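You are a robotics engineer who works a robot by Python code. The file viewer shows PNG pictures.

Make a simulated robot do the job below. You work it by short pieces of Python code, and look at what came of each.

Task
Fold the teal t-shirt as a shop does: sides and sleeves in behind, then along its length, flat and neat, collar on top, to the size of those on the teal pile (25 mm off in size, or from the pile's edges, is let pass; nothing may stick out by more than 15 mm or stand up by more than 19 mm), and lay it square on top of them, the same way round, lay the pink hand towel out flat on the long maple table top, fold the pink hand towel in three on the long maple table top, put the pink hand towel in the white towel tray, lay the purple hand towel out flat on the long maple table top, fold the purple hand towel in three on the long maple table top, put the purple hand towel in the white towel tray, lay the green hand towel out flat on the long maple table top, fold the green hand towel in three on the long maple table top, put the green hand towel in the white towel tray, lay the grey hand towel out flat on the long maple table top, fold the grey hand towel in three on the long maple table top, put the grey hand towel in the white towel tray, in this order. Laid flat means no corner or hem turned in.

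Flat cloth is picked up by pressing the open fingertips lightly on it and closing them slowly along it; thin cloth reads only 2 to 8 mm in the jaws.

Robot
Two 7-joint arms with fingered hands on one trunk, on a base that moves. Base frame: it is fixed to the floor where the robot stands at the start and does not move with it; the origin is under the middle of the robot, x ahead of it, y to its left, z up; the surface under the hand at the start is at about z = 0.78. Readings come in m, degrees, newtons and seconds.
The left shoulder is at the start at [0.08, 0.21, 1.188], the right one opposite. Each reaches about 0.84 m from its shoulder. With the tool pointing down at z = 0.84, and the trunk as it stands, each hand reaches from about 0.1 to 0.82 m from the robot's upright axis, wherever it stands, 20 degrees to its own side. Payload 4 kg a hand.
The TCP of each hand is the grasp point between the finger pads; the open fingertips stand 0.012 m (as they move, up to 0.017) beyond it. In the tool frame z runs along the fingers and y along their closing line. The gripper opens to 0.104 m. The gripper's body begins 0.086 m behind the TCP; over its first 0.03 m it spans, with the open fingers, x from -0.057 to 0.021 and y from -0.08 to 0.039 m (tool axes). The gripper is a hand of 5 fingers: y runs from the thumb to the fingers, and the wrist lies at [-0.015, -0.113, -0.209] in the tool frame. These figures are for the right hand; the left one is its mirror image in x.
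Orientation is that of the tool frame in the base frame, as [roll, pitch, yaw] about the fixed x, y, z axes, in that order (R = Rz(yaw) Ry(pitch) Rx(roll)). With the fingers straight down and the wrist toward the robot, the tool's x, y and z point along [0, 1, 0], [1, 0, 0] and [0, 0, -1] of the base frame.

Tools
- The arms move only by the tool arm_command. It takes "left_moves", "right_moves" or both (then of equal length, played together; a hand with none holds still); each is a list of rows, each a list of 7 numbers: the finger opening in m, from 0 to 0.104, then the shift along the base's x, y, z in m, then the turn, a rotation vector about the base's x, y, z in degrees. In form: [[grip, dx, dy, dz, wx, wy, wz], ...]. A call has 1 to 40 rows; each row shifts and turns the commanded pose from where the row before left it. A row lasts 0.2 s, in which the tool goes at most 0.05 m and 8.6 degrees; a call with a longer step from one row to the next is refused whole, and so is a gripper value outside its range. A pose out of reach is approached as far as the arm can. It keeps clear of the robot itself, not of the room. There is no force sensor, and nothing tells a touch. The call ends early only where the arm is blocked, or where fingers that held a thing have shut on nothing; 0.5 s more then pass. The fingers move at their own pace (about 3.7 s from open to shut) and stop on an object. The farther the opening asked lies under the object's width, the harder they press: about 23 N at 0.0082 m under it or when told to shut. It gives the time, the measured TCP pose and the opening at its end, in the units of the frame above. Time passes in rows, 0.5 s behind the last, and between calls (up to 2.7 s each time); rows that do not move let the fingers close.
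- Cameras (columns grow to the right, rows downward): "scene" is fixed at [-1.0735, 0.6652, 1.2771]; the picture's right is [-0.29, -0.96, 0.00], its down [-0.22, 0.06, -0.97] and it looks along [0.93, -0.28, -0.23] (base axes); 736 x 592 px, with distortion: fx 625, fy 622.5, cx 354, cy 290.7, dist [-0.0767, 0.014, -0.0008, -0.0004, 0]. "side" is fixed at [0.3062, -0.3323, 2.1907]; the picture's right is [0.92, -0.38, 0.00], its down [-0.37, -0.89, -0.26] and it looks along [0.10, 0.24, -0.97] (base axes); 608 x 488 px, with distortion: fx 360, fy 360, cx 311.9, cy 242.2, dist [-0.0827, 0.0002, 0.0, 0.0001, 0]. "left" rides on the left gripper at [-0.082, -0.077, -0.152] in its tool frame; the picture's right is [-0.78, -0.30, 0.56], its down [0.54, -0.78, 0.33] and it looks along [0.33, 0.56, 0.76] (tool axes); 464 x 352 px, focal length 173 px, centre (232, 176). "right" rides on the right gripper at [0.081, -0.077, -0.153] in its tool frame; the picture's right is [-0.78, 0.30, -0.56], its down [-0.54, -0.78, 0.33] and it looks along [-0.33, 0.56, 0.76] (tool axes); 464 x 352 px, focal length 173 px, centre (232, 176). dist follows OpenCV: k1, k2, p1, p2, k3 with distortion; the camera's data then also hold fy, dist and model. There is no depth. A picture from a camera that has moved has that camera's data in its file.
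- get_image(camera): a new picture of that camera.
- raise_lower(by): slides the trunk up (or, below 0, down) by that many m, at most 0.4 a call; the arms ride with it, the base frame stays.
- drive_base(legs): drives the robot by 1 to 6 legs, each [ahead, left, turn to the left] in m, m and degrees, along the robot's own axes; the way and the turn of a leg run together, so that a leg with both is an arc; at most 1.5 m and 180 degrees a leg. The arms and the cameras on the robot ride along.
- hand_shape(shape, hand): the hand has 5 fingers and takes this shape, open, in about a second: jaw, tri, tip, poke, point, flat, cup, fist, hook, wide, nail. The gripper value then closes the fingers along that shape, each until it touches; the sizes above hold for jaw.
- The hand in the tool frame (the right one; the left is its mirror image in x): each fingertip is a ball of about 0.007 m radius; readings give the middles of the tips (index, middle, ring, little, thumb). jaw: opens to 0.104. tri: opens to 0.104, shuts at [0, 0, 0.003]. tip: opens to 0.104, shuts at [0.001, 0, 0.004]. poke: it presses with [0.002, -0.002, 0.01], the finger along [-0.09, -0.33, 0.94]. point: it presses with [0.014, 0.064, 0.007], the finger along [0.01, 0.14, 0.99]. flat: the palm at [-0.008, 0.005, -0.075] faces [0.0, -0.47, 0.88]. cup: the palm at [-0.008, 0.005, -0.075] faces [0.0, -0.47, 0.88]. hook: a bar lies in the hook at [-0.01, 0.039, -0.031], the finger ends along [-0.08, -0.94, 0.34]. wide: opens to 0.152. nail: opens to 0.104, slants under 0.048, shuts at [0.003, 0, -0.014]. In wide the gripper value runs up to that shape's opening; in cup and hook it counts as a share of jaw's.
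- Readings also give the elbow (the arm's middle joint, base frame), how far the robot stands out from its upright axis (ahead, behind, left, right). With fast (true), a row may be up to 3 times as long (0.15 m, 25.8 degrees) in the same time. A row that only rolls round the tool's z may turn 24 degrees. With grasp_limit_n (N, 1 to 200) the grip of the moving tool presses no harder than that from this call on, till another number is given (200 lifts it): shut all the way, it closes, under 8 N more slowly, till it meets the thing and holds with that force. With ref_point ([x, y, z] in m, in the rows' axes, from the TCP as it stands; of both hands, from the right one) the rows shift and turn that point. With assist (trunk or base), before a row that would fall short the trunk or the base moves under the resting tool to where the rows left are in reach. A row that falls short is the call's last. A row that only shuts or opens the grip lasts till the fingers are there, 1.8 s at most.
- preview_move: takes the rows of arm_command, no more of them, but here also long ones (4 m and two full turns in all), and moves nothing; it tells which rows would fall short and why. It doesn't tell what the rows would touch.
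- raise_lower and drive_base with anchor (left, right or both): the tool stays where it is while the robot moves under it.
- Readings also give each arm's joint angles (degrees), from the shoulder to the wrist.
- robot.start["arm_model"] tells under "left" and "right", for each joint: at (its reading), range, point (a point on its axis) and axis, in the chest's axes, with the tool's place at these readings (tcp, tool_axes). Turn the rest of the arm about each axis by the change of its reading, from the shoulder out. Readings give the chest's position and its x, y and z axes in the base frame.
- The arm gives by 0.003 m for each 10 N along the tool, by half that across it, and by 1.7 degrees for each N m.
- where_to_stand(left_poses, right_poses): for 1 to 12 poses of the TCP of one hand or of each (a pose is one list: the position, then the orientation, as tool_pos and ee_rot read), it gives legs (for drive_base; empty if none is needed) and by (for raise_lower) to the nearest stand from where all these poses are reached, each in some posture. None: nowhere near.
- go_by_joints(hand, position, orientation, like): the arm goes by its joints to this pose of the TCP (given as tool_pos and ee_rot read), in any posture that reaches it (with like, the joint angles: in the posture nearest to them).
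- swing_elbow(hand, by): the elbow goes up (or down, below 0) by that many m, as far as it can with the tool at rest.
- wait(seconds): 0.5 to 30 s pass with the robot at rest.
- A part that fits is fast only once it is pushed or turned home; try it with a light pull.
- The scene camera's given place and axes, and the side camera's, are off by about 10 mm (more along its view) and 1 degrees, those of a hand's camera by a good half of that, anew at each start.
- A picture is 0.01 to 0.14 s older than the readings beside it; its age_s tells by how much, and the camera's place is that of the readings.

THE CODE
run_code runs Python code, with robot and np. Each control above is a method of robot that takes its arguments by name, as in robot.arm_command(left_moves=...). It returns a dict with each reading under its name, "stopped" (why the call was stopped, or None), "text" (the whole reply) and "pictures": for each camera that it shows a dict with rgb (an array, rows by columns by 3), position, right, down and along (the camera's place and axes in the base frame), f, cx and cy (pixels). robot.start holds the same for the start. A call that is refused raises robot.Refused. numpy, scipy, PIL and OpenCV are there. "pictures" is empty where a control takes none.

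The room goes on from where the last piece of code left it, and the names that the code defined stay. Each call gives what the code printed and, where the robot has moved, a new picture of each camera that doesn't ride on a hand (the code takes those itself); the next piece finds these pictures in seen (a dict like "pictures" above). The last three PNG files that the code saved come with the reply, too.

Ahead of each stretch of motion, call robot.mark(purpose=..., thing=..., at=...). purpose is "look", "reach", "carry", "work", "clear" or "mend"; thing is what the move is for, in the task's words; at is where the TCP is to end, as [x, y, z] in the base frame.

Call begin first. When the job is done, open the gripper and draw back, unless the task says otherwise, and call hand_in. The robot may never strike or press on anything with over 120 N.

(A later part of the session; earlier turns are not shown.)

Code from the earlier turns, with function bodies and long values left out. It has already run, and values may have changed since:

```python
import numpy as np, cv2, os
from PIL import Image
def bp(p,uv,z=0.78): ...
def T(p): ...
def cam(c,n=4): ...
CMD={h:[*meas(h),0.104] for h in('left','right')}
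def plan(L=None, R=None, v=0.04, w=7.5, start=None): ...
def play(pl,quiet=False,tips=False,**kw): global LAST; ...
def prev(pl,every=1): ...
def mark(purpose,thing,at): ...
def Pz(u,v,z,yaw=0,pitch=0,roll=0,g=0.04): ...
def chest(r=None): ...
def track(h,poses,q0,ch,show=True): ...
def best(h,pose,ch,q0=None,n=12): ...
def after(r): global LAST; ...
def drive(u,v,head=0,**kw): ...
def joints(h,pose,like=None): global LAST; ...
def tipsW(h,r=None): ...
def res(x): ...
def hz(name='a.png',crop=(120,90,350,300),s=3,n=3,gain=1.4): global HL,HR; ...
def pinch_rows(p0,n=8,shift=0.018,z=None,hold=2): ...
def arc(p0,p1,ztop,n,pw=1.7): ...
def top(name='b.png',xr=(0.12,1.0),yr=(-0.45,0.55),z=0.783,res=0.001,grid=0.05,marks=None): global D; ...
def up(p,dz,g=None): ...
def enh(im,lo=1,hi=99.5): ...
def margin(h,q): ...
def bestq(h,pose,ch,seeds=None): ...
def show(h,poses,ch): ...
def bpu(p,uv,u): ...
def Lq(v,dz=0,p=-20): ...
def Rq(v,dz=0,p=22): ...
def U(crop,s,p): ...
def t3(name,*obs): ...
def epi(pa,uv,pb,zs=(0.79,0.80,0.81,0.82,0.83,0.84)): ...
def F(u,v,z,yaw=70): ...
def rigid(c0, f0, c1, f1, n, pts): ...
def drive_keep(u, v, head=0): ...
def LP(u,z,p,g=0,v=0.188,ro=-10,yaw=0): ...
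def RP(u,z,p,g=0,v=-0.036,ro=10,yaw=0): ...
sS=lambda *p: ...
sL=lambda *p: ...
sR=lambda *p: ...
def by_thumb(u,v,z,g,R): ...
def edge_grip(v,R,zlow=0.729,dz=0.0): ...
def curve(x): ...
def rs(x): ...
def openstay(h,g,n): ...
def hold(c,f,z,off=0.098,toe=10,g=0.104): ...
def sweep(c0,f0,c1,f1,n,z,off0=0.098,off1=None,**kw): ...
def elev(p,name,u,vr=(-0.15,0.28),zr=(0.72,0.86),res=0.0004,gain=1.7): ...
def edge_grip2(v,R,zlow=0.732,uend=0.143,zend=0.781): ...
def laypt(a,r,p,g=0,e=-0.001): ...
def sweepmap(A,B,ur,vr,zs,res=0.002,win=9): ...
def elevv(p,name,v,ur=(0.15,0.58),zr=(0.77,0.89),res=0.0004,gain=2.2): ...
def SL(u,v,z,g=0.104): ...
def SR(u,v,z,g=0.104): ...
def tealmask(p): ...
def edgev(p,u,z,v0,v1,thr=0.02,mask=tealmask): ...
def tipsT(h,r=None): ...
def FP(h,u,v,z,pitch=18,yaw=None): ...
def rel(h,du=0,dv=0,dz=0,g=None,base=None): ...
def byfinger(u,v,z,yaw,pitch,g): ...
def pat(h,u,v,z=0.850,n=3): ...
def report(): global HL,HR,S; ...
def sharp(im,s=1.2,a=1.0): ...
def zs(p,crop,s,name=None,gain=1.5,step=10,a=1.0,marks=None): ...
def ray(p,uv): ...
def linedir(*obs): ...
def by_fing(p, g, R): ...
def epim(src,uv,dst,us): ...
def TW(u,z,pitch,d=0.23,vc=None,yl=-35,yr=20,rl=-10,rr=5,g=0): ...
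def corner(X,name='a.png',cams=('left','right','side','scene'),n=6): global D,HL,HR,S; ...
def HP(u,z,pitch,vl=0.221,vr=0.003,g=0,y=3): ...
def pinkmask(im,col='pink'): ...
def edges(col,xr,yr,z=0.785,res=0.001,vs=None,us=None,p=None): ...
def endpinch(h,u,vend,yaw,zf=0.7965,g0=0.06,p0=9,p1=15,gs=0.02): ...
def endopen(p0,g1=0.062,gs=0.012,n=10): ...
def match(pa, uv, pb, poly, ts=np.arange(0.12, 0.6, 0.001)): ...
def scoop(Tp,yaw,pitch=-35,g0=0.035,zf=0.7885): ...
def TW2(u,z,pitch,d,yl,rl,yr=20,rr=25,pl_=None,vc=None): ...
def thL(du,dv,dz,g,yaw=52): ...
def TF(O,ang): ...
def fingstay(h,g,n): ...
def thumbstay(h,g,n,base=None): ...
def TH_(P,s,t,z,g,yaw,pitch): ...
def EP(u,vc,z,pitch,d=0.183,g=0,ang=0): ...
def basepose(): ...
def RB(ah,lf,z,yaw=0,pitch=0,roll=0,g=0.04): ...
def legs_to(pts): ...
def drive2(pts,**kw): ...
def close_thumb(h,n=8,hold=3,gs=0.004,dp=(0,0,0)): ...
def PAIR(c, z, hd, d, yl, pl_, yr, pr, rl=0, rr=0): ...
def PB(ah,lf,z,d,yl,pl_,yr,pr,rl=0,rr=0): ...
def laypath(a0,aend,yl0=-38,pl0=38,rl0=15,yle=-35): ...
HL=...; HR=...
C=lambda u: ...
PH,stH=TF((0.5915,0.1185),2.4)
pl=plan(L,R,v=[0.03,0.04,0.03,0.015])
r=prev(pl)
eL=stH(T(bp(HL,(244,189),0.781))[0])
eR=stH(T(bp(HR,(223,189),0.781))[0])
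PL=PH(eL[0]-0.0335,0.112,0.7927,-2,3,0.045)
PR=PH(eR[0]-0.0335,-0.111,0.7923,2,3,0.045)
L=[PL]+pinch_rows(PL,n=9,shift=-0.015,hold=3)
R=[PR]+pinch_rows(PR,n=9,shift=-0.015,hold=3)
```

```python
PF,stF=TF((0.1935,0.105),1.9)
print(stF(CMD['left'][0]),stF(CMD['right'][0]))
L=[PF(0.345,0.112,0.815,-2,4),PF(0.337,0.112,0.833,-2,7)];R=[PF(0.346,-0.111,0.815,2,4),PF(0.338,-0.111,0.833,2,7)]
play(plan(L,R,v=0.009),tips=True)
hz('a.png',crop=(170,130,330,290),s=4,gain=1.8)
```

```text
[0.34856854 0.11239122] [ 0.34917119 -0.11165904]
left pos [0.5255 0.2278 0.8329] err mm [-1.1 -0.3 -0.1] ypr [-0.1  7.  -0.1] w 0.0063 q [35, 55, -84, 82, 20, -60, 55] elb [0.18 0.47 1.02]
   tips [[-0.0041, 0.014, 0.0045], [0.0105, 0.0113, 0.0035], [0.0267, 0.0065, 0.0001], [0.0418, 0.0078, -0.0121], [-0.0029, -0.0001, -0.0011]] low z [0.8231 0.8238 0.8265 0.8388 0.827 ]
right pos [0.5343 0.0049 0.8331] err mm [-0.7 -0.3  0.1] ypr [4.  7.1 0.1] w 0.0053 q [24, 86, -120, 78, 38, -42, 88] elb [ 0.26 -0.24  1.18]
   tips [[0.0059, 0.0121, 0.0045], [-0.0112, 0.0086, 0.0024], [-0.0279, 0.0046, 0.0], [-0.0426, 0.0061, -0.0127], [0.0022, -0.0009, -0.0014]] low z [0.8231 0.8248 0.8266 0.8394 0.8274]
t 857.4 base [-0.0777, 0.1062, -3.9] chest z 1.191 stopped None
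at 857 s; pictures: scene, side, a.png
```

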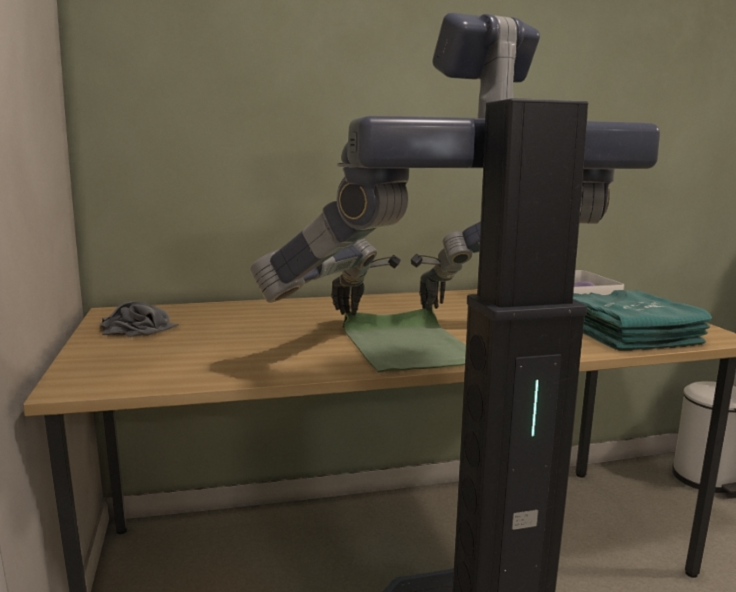

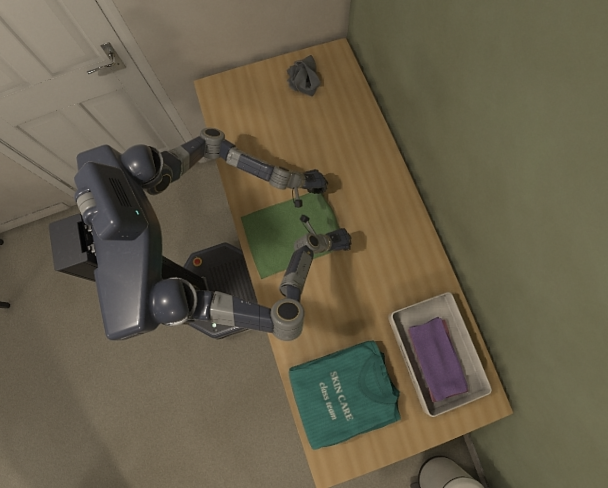

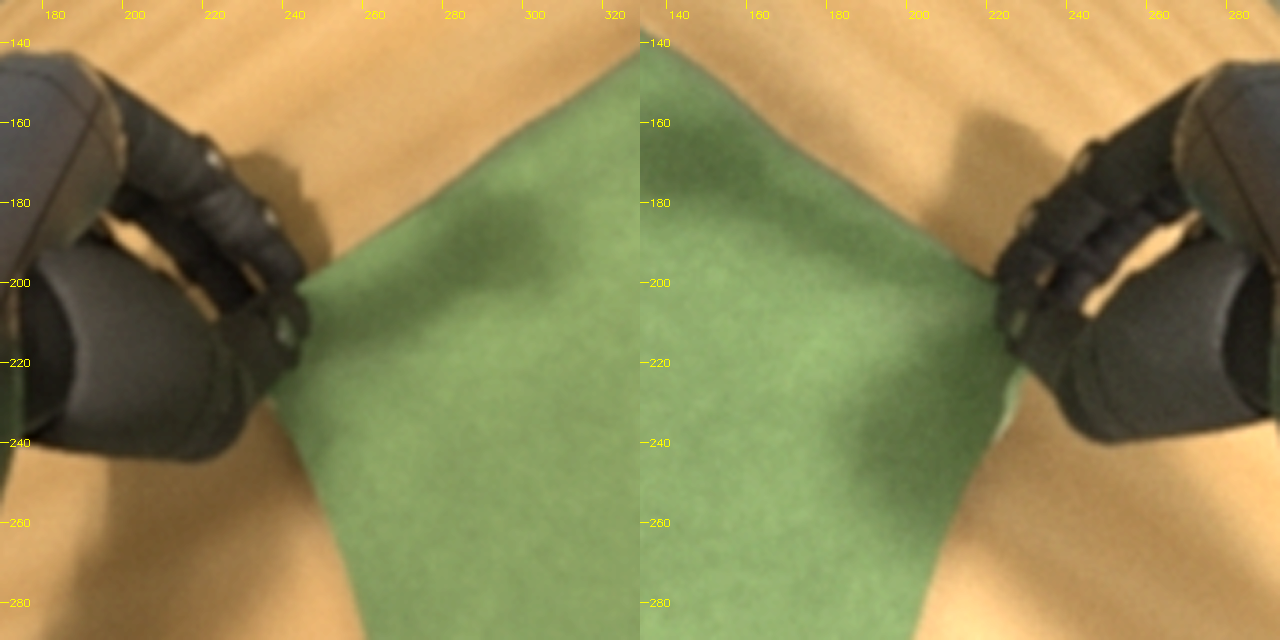

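```python
mark('work','green hand towel',PF(0.197,0.112,0.808)[0])
L=[];R=[]
for s,z,pt in[(0.315,0.85,12),(0.277,0.858,19),(0.239,0.85,25),(0.212,0.83,29),(0.197,0.808,30)]:
    L.append(PF(s,0.1115,z,-2,pt)); R.append(PF(s,-0.1105,z,2,pt))
pl=plan(L,R,v=0.012); r=prev(pl)
if 'every row' in r['text']:
    play(pl,tips=True)
    hz('a.png',crop=(150,100,350,300),s=3.3,gain=1.6)
    top('b.png',xr=(0.12,0.7),yr=(-0.1,0.35),res=0.0006)
    S=cam('scene',4); Image.fromarray(zs(S,(335,295,485,380),8,gain=1.6)).save('c.png')
```

```text
17 rows, every 1 : every row is in reach
left fingertips at the last pose, as now bent (base frame): [[0.413, 0.193, 0.811], [0.412, 0.209, 0.811], [0.406, 0.226, 0.811], [0.403, 0.241, 0.823], [0.399, 0.196, 0.809]]
right fingertips at the last pose, as now bent (base frame): [[0.405, -0.018, 0.811], [0.401, -0.035, 0.81], [0.397, -0.052, 0.811], [0.392, -0.067, 0.822], [0.392, -0.022, 0.809]]
left pos [0.3857 0.2237 0.8077] err mm [-0.9  0.7 -0.3] ypr [-0.4 29.8  0.1] w 0.0063 q [74, 37, -131, 107, -40, -58, 85] elb [0.03 0.5  0.96]
   tips [[-0.0041, 0.014, 0.0045], [0.0112, 0.013, 0.0047], [0.0267, 0.0065, 0.0001], [0.0418, 0.0078, -0.0121], [-0.0031, 0.0008, -0.0002]] low z [0.8037 0.8031 0.8039 0.8151 0.8013]
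right pos [0.393  0.0014 0.8079] err mm [-1.1  0.3 -0.1] ypr [ 3.8 29.8  0.2] w 0.0032 q [36, 67, -137, 106, -22, -76, 121] elb [ 0.22 -0.28  1.09]
   tips [[0.0046, 0.0123, 0.0047], [-0.0105, 0.0077, 0.0037], [-0.0279, 0.0028, -0.0005], [-0.0413, 0.0047, -0.0114], [0.002, 0.0008, -0.001]] low z [0.803  0.8015 0.8026 0.813  0.8022]
t 861.6 base [-0.0777, 0.1062, -3.9] chest z 1.1894 stopped None
at 862 s; pictures: scene, side, a.png, b.png, c.png
```

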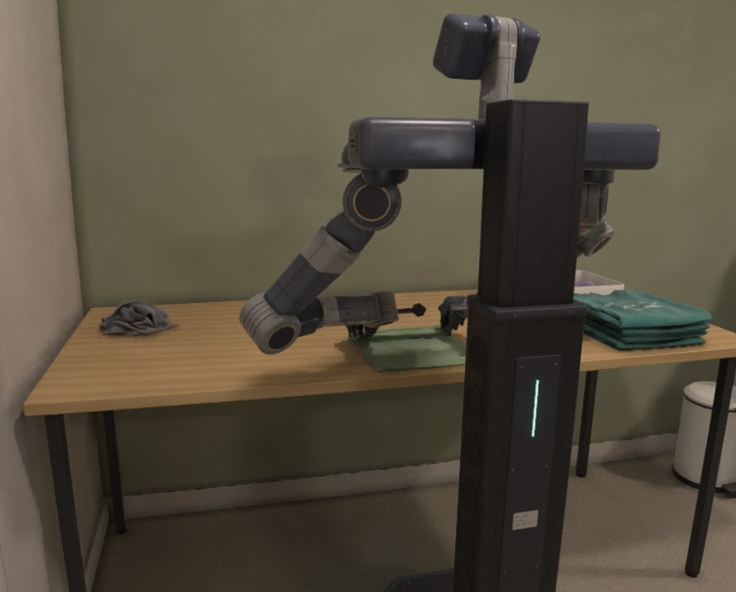

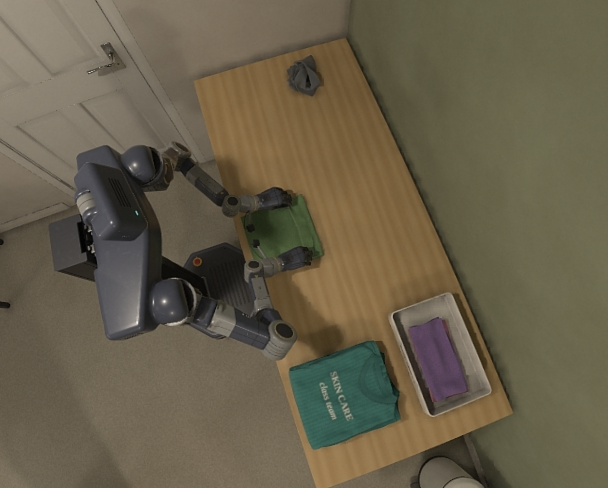

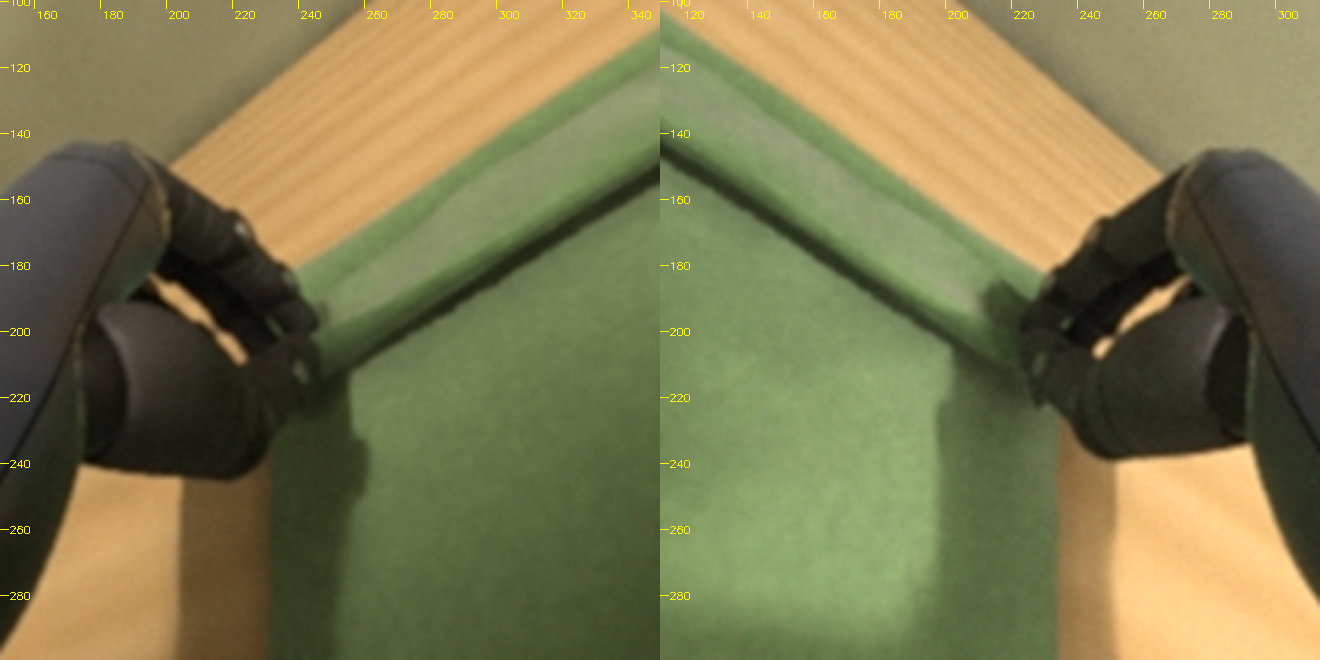

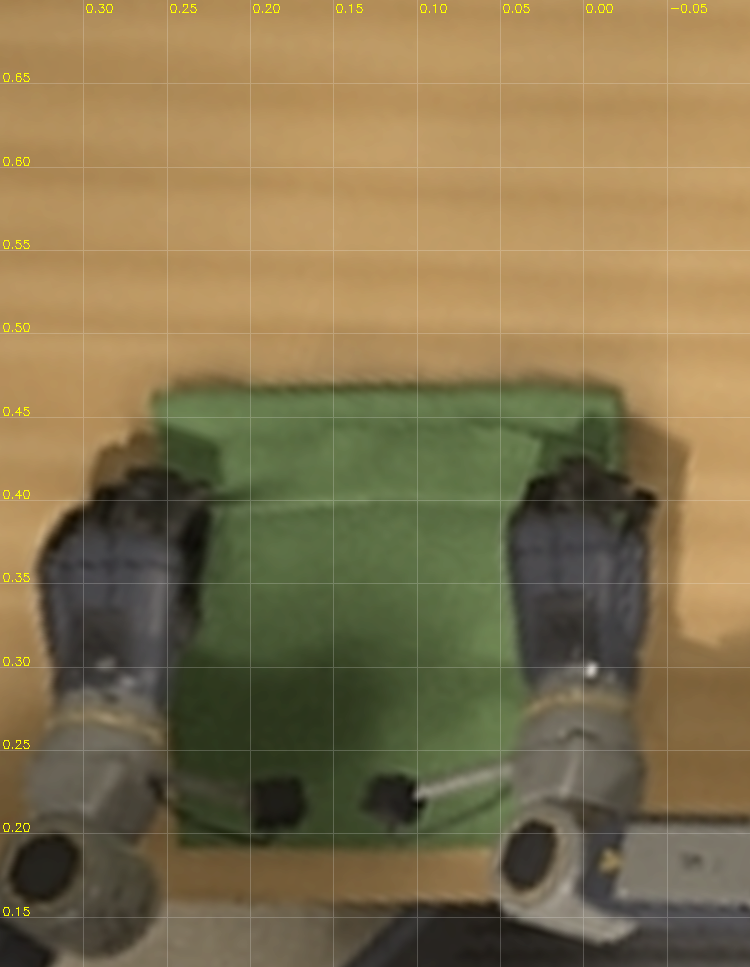

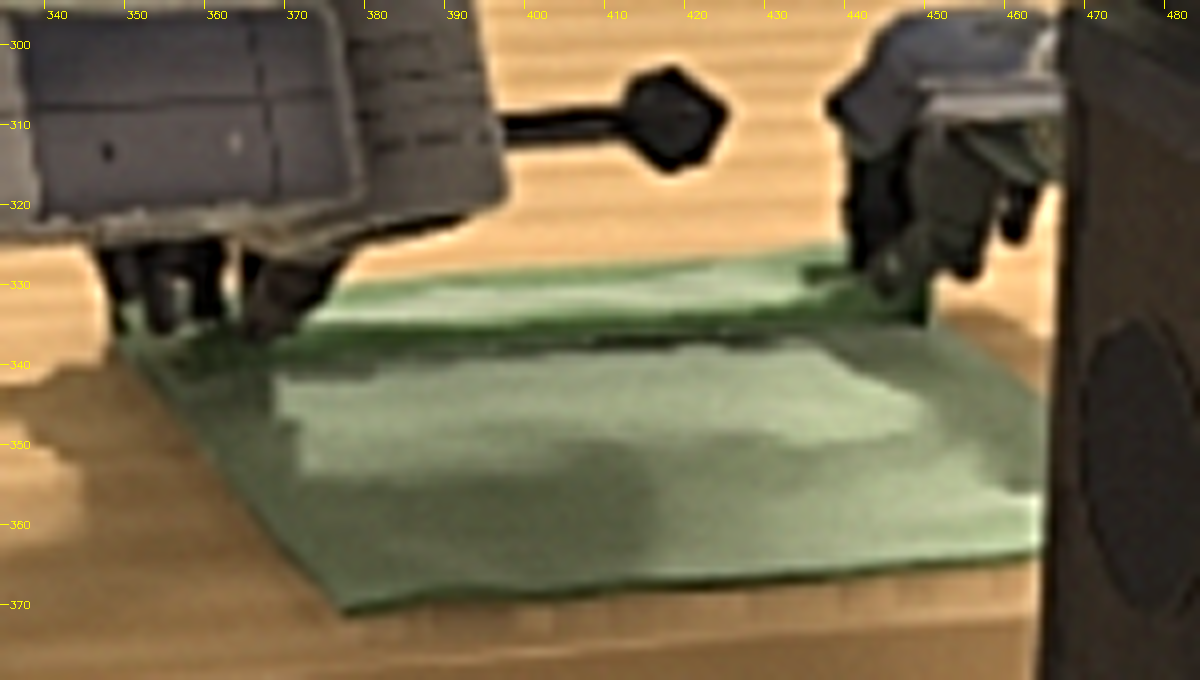

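```python
def FG_(P,s,t,z,g,yaw,pitch):
    p,R,_=P(s,t,z,yaw,pitch); return by_fing((p[0],p[1],z),g,R)
L=thumbstay('left',0.03,5);R=thumbstay('right',0.03,5)
L+=[FG_(PF,0.243,0.108,0.836,0.05,-2,14),FG_(PF,0.256,0.108,0.828,0.06,-2,-12)]
R+=[FG_(PF,0.243,-0.107,0.836,0.05,2,14),FG_(PF,0.254,-0.107,0.828,0.06,2,-12)]
pl=plan(L,R,v=[0.01]*5+[0.008,0.01]); r=prev(pl)
print([ (stF(p+R_@np.array([0,-(g/2+0.007),0.003]))[0].round(3),(p+R_@np.array([0,-(g/2+0.007),0.003]))[2].round(3)) for p,R_,g in pl['left']])
if 'every row' in r['text']:
    play(pl,tips=True)
    hz('a.png',crop=(170,110,370,310),s=3.3,gain=1.8)
    top('b.png',xr=(0.12,0.7),yr=(-0.1,0.35),res=0.0006)
    S=cam('scene',4); Image.fromarray(zs(S,(335,295,485,380),8,gain=1.6)).save('c.png')
```

```text
12 rows, every 1 : every row is in reach
left fingertips at the last pose, as now bent (base frame): [[0.435, 0.19, 0.832], [0.435, 0.206, 0.832], [0.43, 0.222, 0.839], [0.436, 0.237, 0.85], [0.424, 0.193, 0.841]]
right fingertips at the last pose, as now bent (base frame): [[0.425, -0.017, 0.833], [0.421, -0.033, 0.834], [0.417, -0.051, 0.839], [0.422, -0.064, 0.851], [0.415, -0.021, 0.841]]
[(np.float64(0.192), np.float64(0.802)), (np.float64(0.192), np.float64(0.802)), (np.float64(0.192), np.float64(0.802)), (np.float64(0.192), np.float64(0.802)), (np.float64(0.192), np.float64(0.802)), (np.float64(0.189), np.float64(0.808)), (np.float64(0.185), np.float64(0.814)), (np.float64(0.181), np.float64(0.821)), (np.float64(0.181), np.float64(0.827)), (np.float64(0.181), np.float64(0.832)), (np.float64(0.182), np.float64(0.838)), (np.float64(0.184), np.float64(0.844))]
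left pos [0.4096 0.2223 0.8399] err mm [-0.8  0.8  0.3] ypr [ -0.3 -11.9   0.1] w 0.0595 q [39, 50, -80, 96, 32, -85, 49] elb [0.16 0.47 1.  ]
   tips [[-0.0055, 0.0365, 0.0043], [0.0119, 0.0369, 0.0041], [0.0269, 0.0371, 0.0001], [0.0434, 0.0405, -0.0119], [-0.0002, -0.0379, 0.0029]] low z [0.8212 0.8213 0.8252 0.8363 0.8379]
right pos [0.4146 0.0032 0.8393] err mm [-1.  -0.9 -0.3] ypr [  3.9 -12.2  -0.1] w 0.0588 q [28, 91, -117, 94, 62, -53, 76] elb [ 0.25 -0.27  1.21]
   tips [[0.0053, 0.0383, 0.004], [-0.0112, 0.0373, 0.0041], [-0.0281, 0.0384, 0.0005], [-0.0413, 0.0406, -0.0121], [-0.0009, -0.0367, 0.003]] low z [0.8203 0.8204 0.8237 0.8356 0.8371]
t 865.2 base [-0.0777, 0.1062, -3.9] chest z 1.1901 stopped None
at 865 s; pictures: scene, side, a.png, b.png, c.png
```

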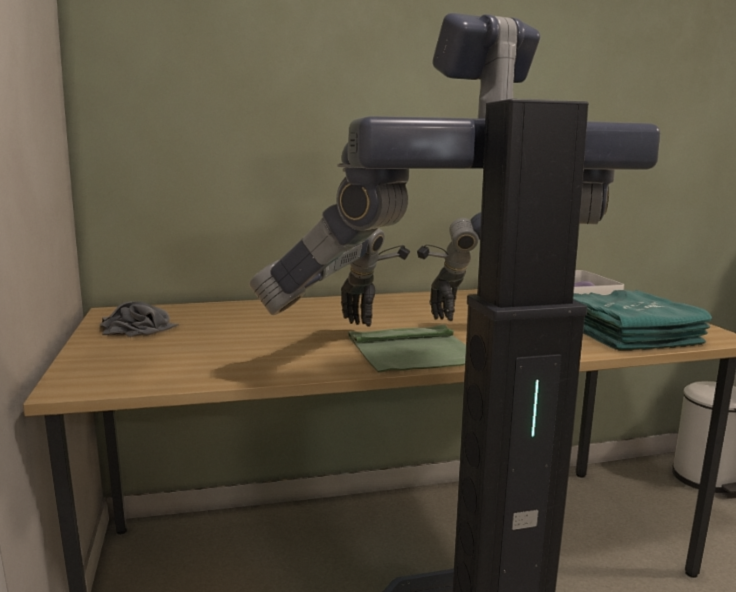

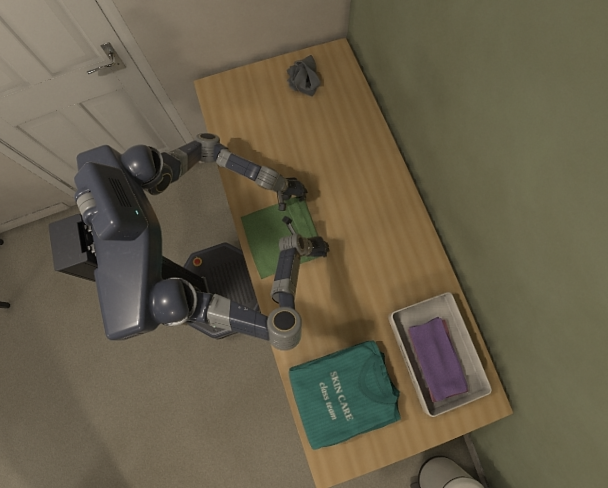

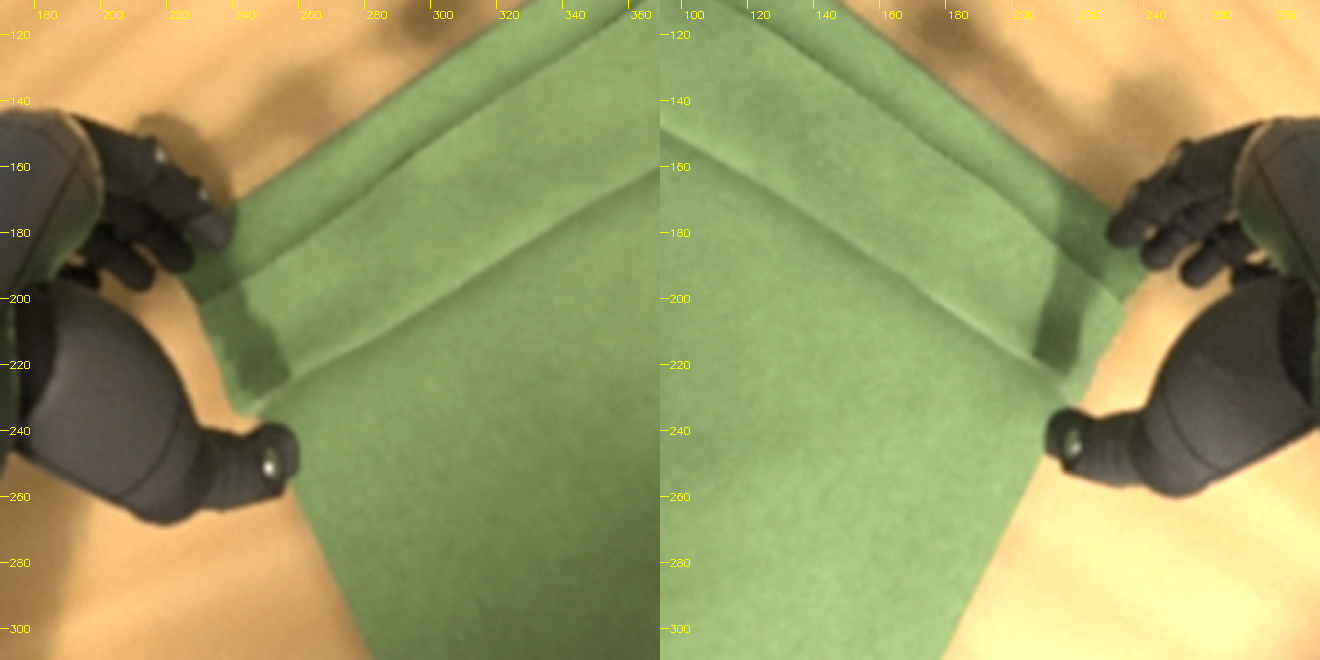

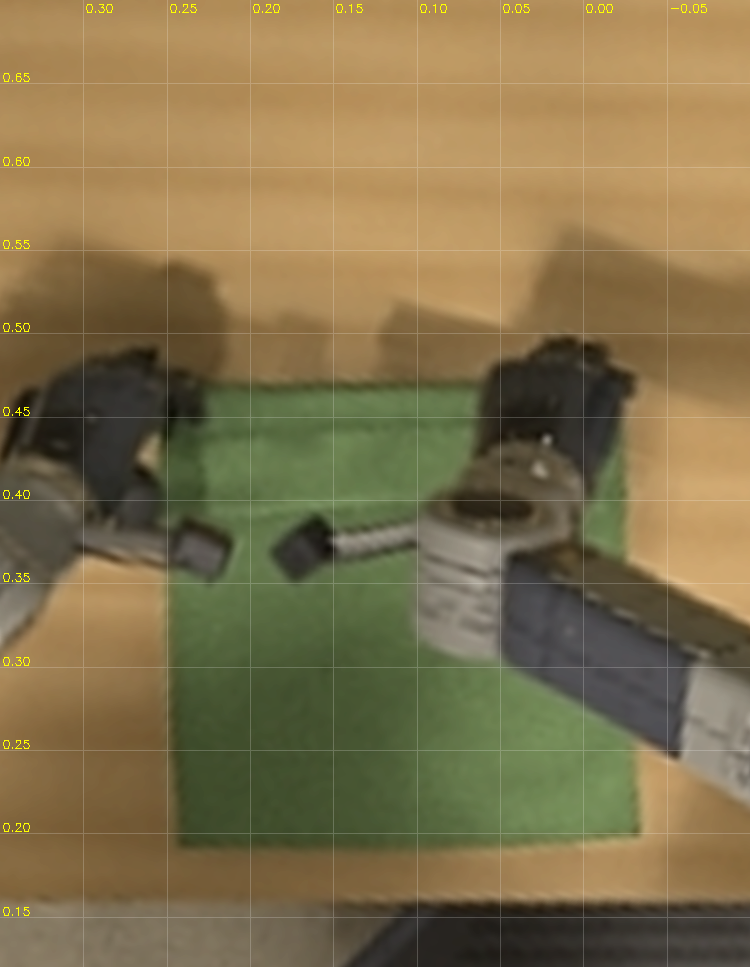

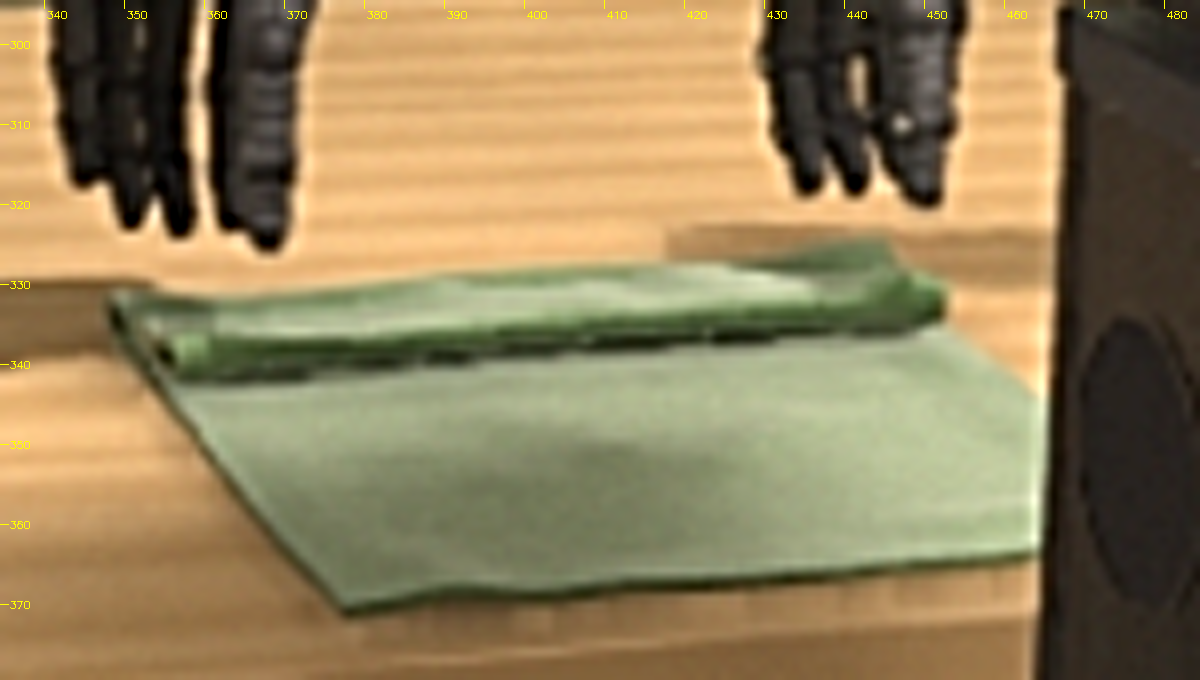

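```python
for p,pts in[(HL,[(229,201),(245,191),(262,180),(242,169),(258,224)]),(HR,[(234,204),(218,188),(200,172),(225,172),(208,218)])]:
    for uv in pts: print(uv,[stF(T(bp(p,uv,z))[0]).round(3).tolist() for z in(0.785,0.795)])
t3('Lcorner',(HL,(229,201)),(S,(353.5,334)))
t3('Rcorner',(HR,(234,204)),(S,(447,328)))
for uv in[(300,153),(340,126)]: print(match(HL,uv,HR,[(100,92),(123,108),(150,127),(175,148),(200,171)],ts=np.arange(0.15,0.35,0.0005)))
```

```text
(229, 201) [[0.251, 0.141], [0.247, 0.137]]
(245, 191) [[0.25, 0.113], [0.246, 0.109]]
(262, 180) [[0.249, 0.084], [0.246, 0.082]]
(242, 169) [[0.279, 0.101], [0.275, 0.098]]
(258, 224) [[0.203, 0.118], [0.202, 0.115]]
(234, 204) [[0.239, -0.137], [0.236, -0.132]]
(218, 188) [[0.245, -0.103], [0.242, -0.1]]
(200, 172) [[0.249, -0.07], [0.246, -0.068]]
(225, 172) [[0.271, -0.101], [0.267, -0.098]]
(208, 218) [[0.203, -0.112], [0.201, -0.108]]
Lcorner [0.436 0.249 0.794] [[1.2, -0.1], [-0.5, -0.3]]
Rcorner [ 0.434 -0.017  0.794] [[-1.5, -1.4], [1.0, -0.3]]
(array([0.41793298, 0.1423276 , 0.86052804]), np.float64(4.9))
(array([0.4793921 , 0.06169478, 0.68181879]), np.float64(3.48))
at 865 s; pictures: none, as the robot has not moved
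```

```python
seq=[(0.0125,0.8012),(0.0,0.7985),(-0.02,0.7975),(-0.04,0.7985),(-0.06,0.803),(-0.085,0.810),(-0.105,0.822)]
L=[FG_(PF,0.247+ds,0.106,z,0.06,-2,-13) for ds,z in seq];R=[FG_(PF,0.243+ds,-0.104,z,0.06,2,-13) for ds,z in seq]
pl=plan(L,R,v=[0.009,0.005,0.006,0.006,0.007,0.009,0.012]); r=prev(pl)
if 'every row' in r['text']:
    play(pl)
    hz('a.png',crop=(170,70,390,290),s=3,gain=1.8)
    top('b.png',xr=(0.12,0.6),yr=(-0.1,0.35),res=0.0006)
    S=cam('scene',4); Image.fromarray(zs(S,(335,295,485,380),8,gain=1.6)).save('c.png')
```

```text
22 rows, every 1 : every row is in reach
left fingertips at the last pose, as now bent (base frame): [[0.343, 0.19, 0.822], [0.345, 0.206, 0.822], [0.346, 0.222, 0.826], [0.353, 0.238, 0.837], [0.271, 0.2, 0.84]]
right fingertips at the last pose, as now bent (base frame): [[0.333, -0.009, 0.822], [0.333, -0.026, 0.822], [0.335, -0.043, 0.826], [0.34, -0.057, 0.837], [0.261, -0.017, 0.84]]
left pos [0.2953 0.217  0.8346] err mm [-1.5  1.3  0.4] ypr [ -0.3 -13.1  -0. ] w 0.0598 q [54, 41, -96, 118, 23, -93, 56] elb [0.1  0.48 0.97]
right pos [0.2986 0.0031 0.8346] err mm [-1.2 -0.2  0.4] ypr [  3.9 -12.7   0. ] w 0.0588 q [33, 90, -121, 116, 47, -62, 96] elb [ 0.24 -0.29  1.2 ]
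t 870.7 base [-0.0777, 0.1062, -3.9] chest z 1.1899 stopped None
at 871 s; pictures: scene, side, a.png, b.png, c.png
```

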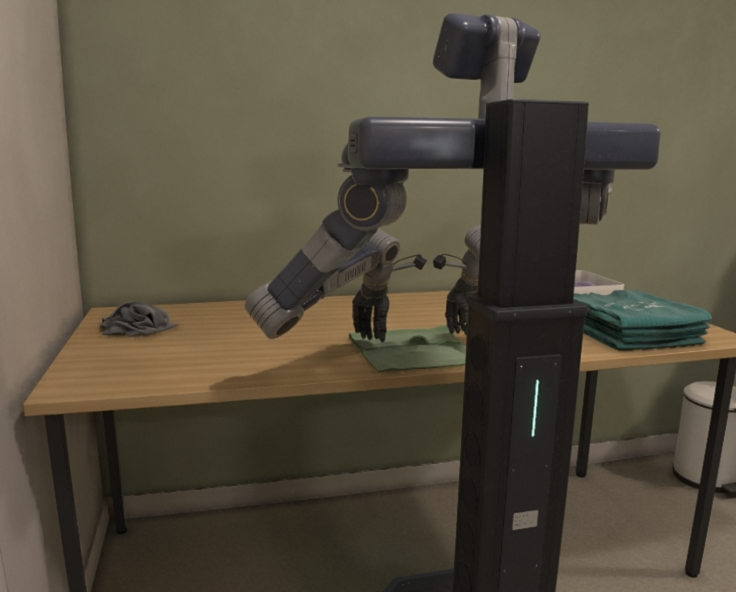

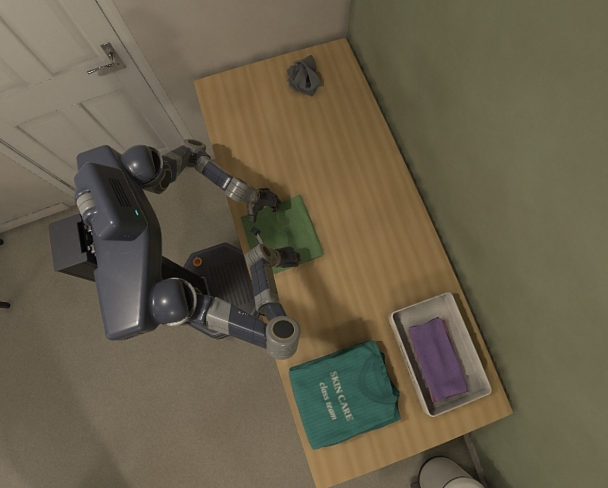

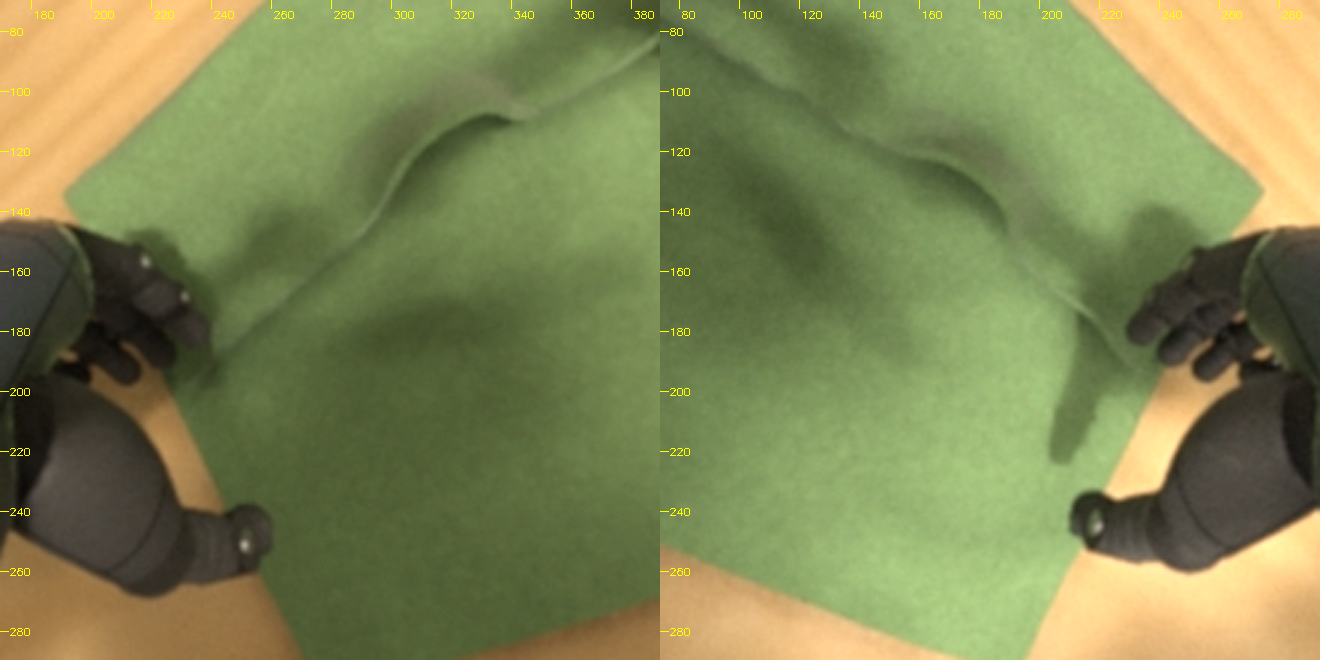

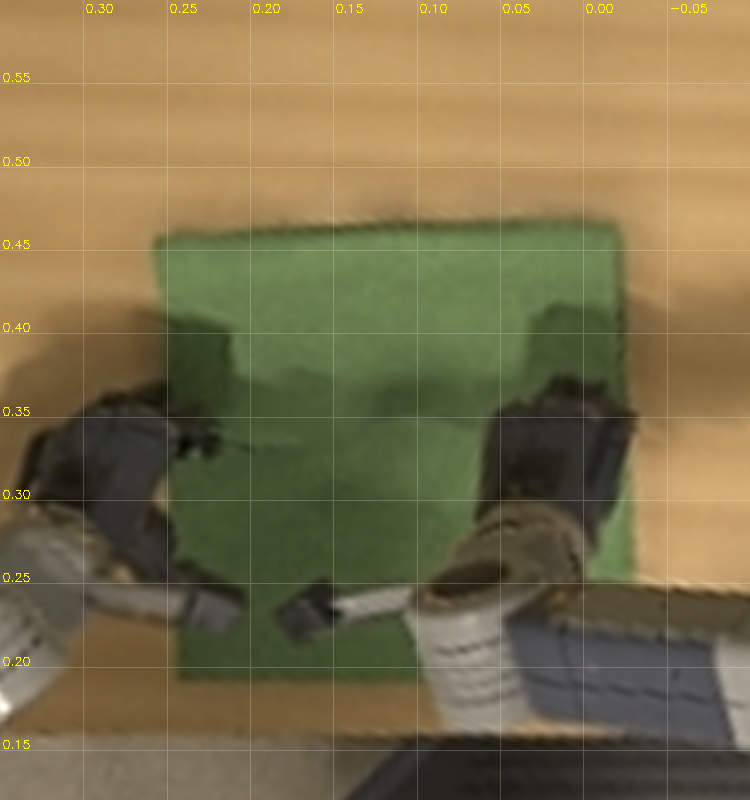

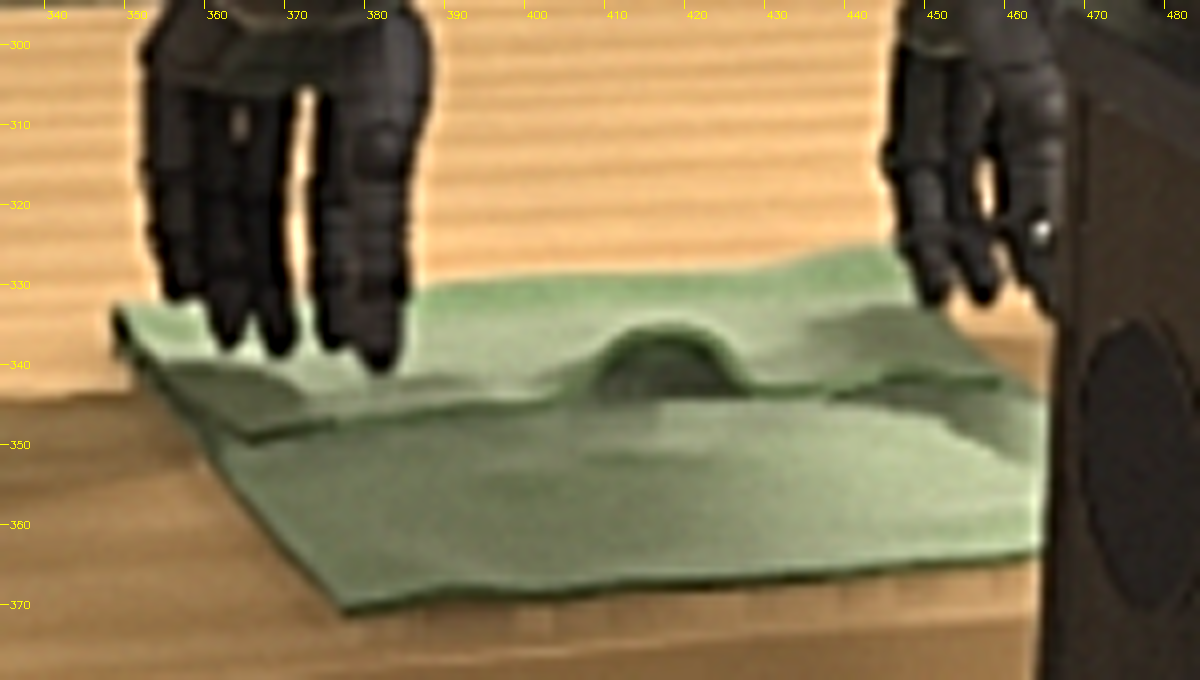

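```python
print([stF(T(bp(p,uv,0.785))[0]).round(3).tolist() for p,uv in[(HL,(236,196)),(HL,(265,170)),(HR,(231,191)),(HR,(205,165))]])
seq=[(0.152,0.096,0.803),(0.152,0.097,0.7948),(0.152,0.109,0.7948),(0.148,0.112,0.812)]
L=[FG_(PF,s,t,z,0.06,-2,-12) for s,t,z in seq];R=[FG_(PF,s,-t,z,0.06,2,-12) for s,t,z in seq]
L+=[PF(0.06,0.112,0.83,-2,-3,0.045),PF(0.034,0.112,0.807,-2,2.5,0.045)]
R+=[PF(0.06,-0.111,0.83,2,-3,0.045),PF(0.036,-0.111,0.807,2,2.5,0.045)]
pl=plan(L,R,v=[0.009,0.005,0.004,0.009,0.02,0.012]); r=prev(pl)
if 'every row' in r['text']:
    play(pl,tips=True)
    hz('a.png',crop=(170,70,390,290),s=3,gain=1.8)
    top('b.png',xr=(0.12,0.6),yr=(-0.1,0.35),res=0.0006)
    S=cam('scene',4); Image.fromarray(zs(S,(335,295,485,380),8,gain=1.6)).save('c.png')
    for h in('left','right'): print(stF(tipsT(h)).round(4).tolist())
```

```text
[[0.133, 0.124], [0.14, 0.071], [0.134, -0.117], [0.143, -0.066]]
16 rows, every 1 : every row is in reach
left fingertips at the last pose, as now bent (base frame): [[0.272, 0.197, 0.805], [0.274, 0.214, 0.805], [0.274, 0.23, 0.809], [0.278, 0.245, 0.821], [0.198, 0.207, 0.803]]
right fingertips at the last pose, as now bent (base frame): [[0.269, -0.013, 0.805], [0.269, -0.03, 0.805], [0.27, -0.047, 0.809], [0.271, -0.061, 0.821], [0.195, -0.02, 0.803]]
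left pos [0.222  0.2195 0.8067] err mm [-1.8  1.4 -0.3] ypr [-0.1  2.6  0.1] w 0.0451 q [74, 45, -143, 130, -14, -84, 81] elb [0.05 0.53 0.99]
   tips [[-0.0065, 0.0295, 0.0044], [0.0113, 0.0305, 0.0037], [0.027, 0.0308, 0.0011], [0.0433, 0.0321, -0.0122], [0.0004, -0.0308, 0.0021]] low z [0.7966 0.7974 0.8    0.8134 0.7962]
right pos [ 0.2314 -0.0039  0.8073] err mm [-1.8  0.8  0.3] ypr [ 3.9  2.5 -0.1] w 0.0455 q [33, 74, -140, 128, 5, -83, 120] elb [ 0.23 -0.28  1.12]
   tips [[0.0061, 0.0291, 0.004], [-0.0116, 0.0302, 0.0035], [-0.0285, 0.03, 0.0005], [-0.0428, 0.0329, -0.0115], [-0.0006, -0.0303, 0.0017]] low z [0.7976 0.7981 0.8012 0.8133 0.7973]
t 874.3 base [-0.0777, 0.1062, -3.9] chest z 1.1895 stopped None
[[0.0617, 0.1059], [0.0633, 0.1237], [0.064, 0.1394], [0.0653, 0.1556], [0.0016, 0.1149]]
[[0.0633, -0.103], [0.065, -0.1206], [0.0653, -0.1375], [0.0681, -0.1517], [0.0041, -0.1118]]
at 874 s; pictures: scene, side, a.png, b.png, c.png
```

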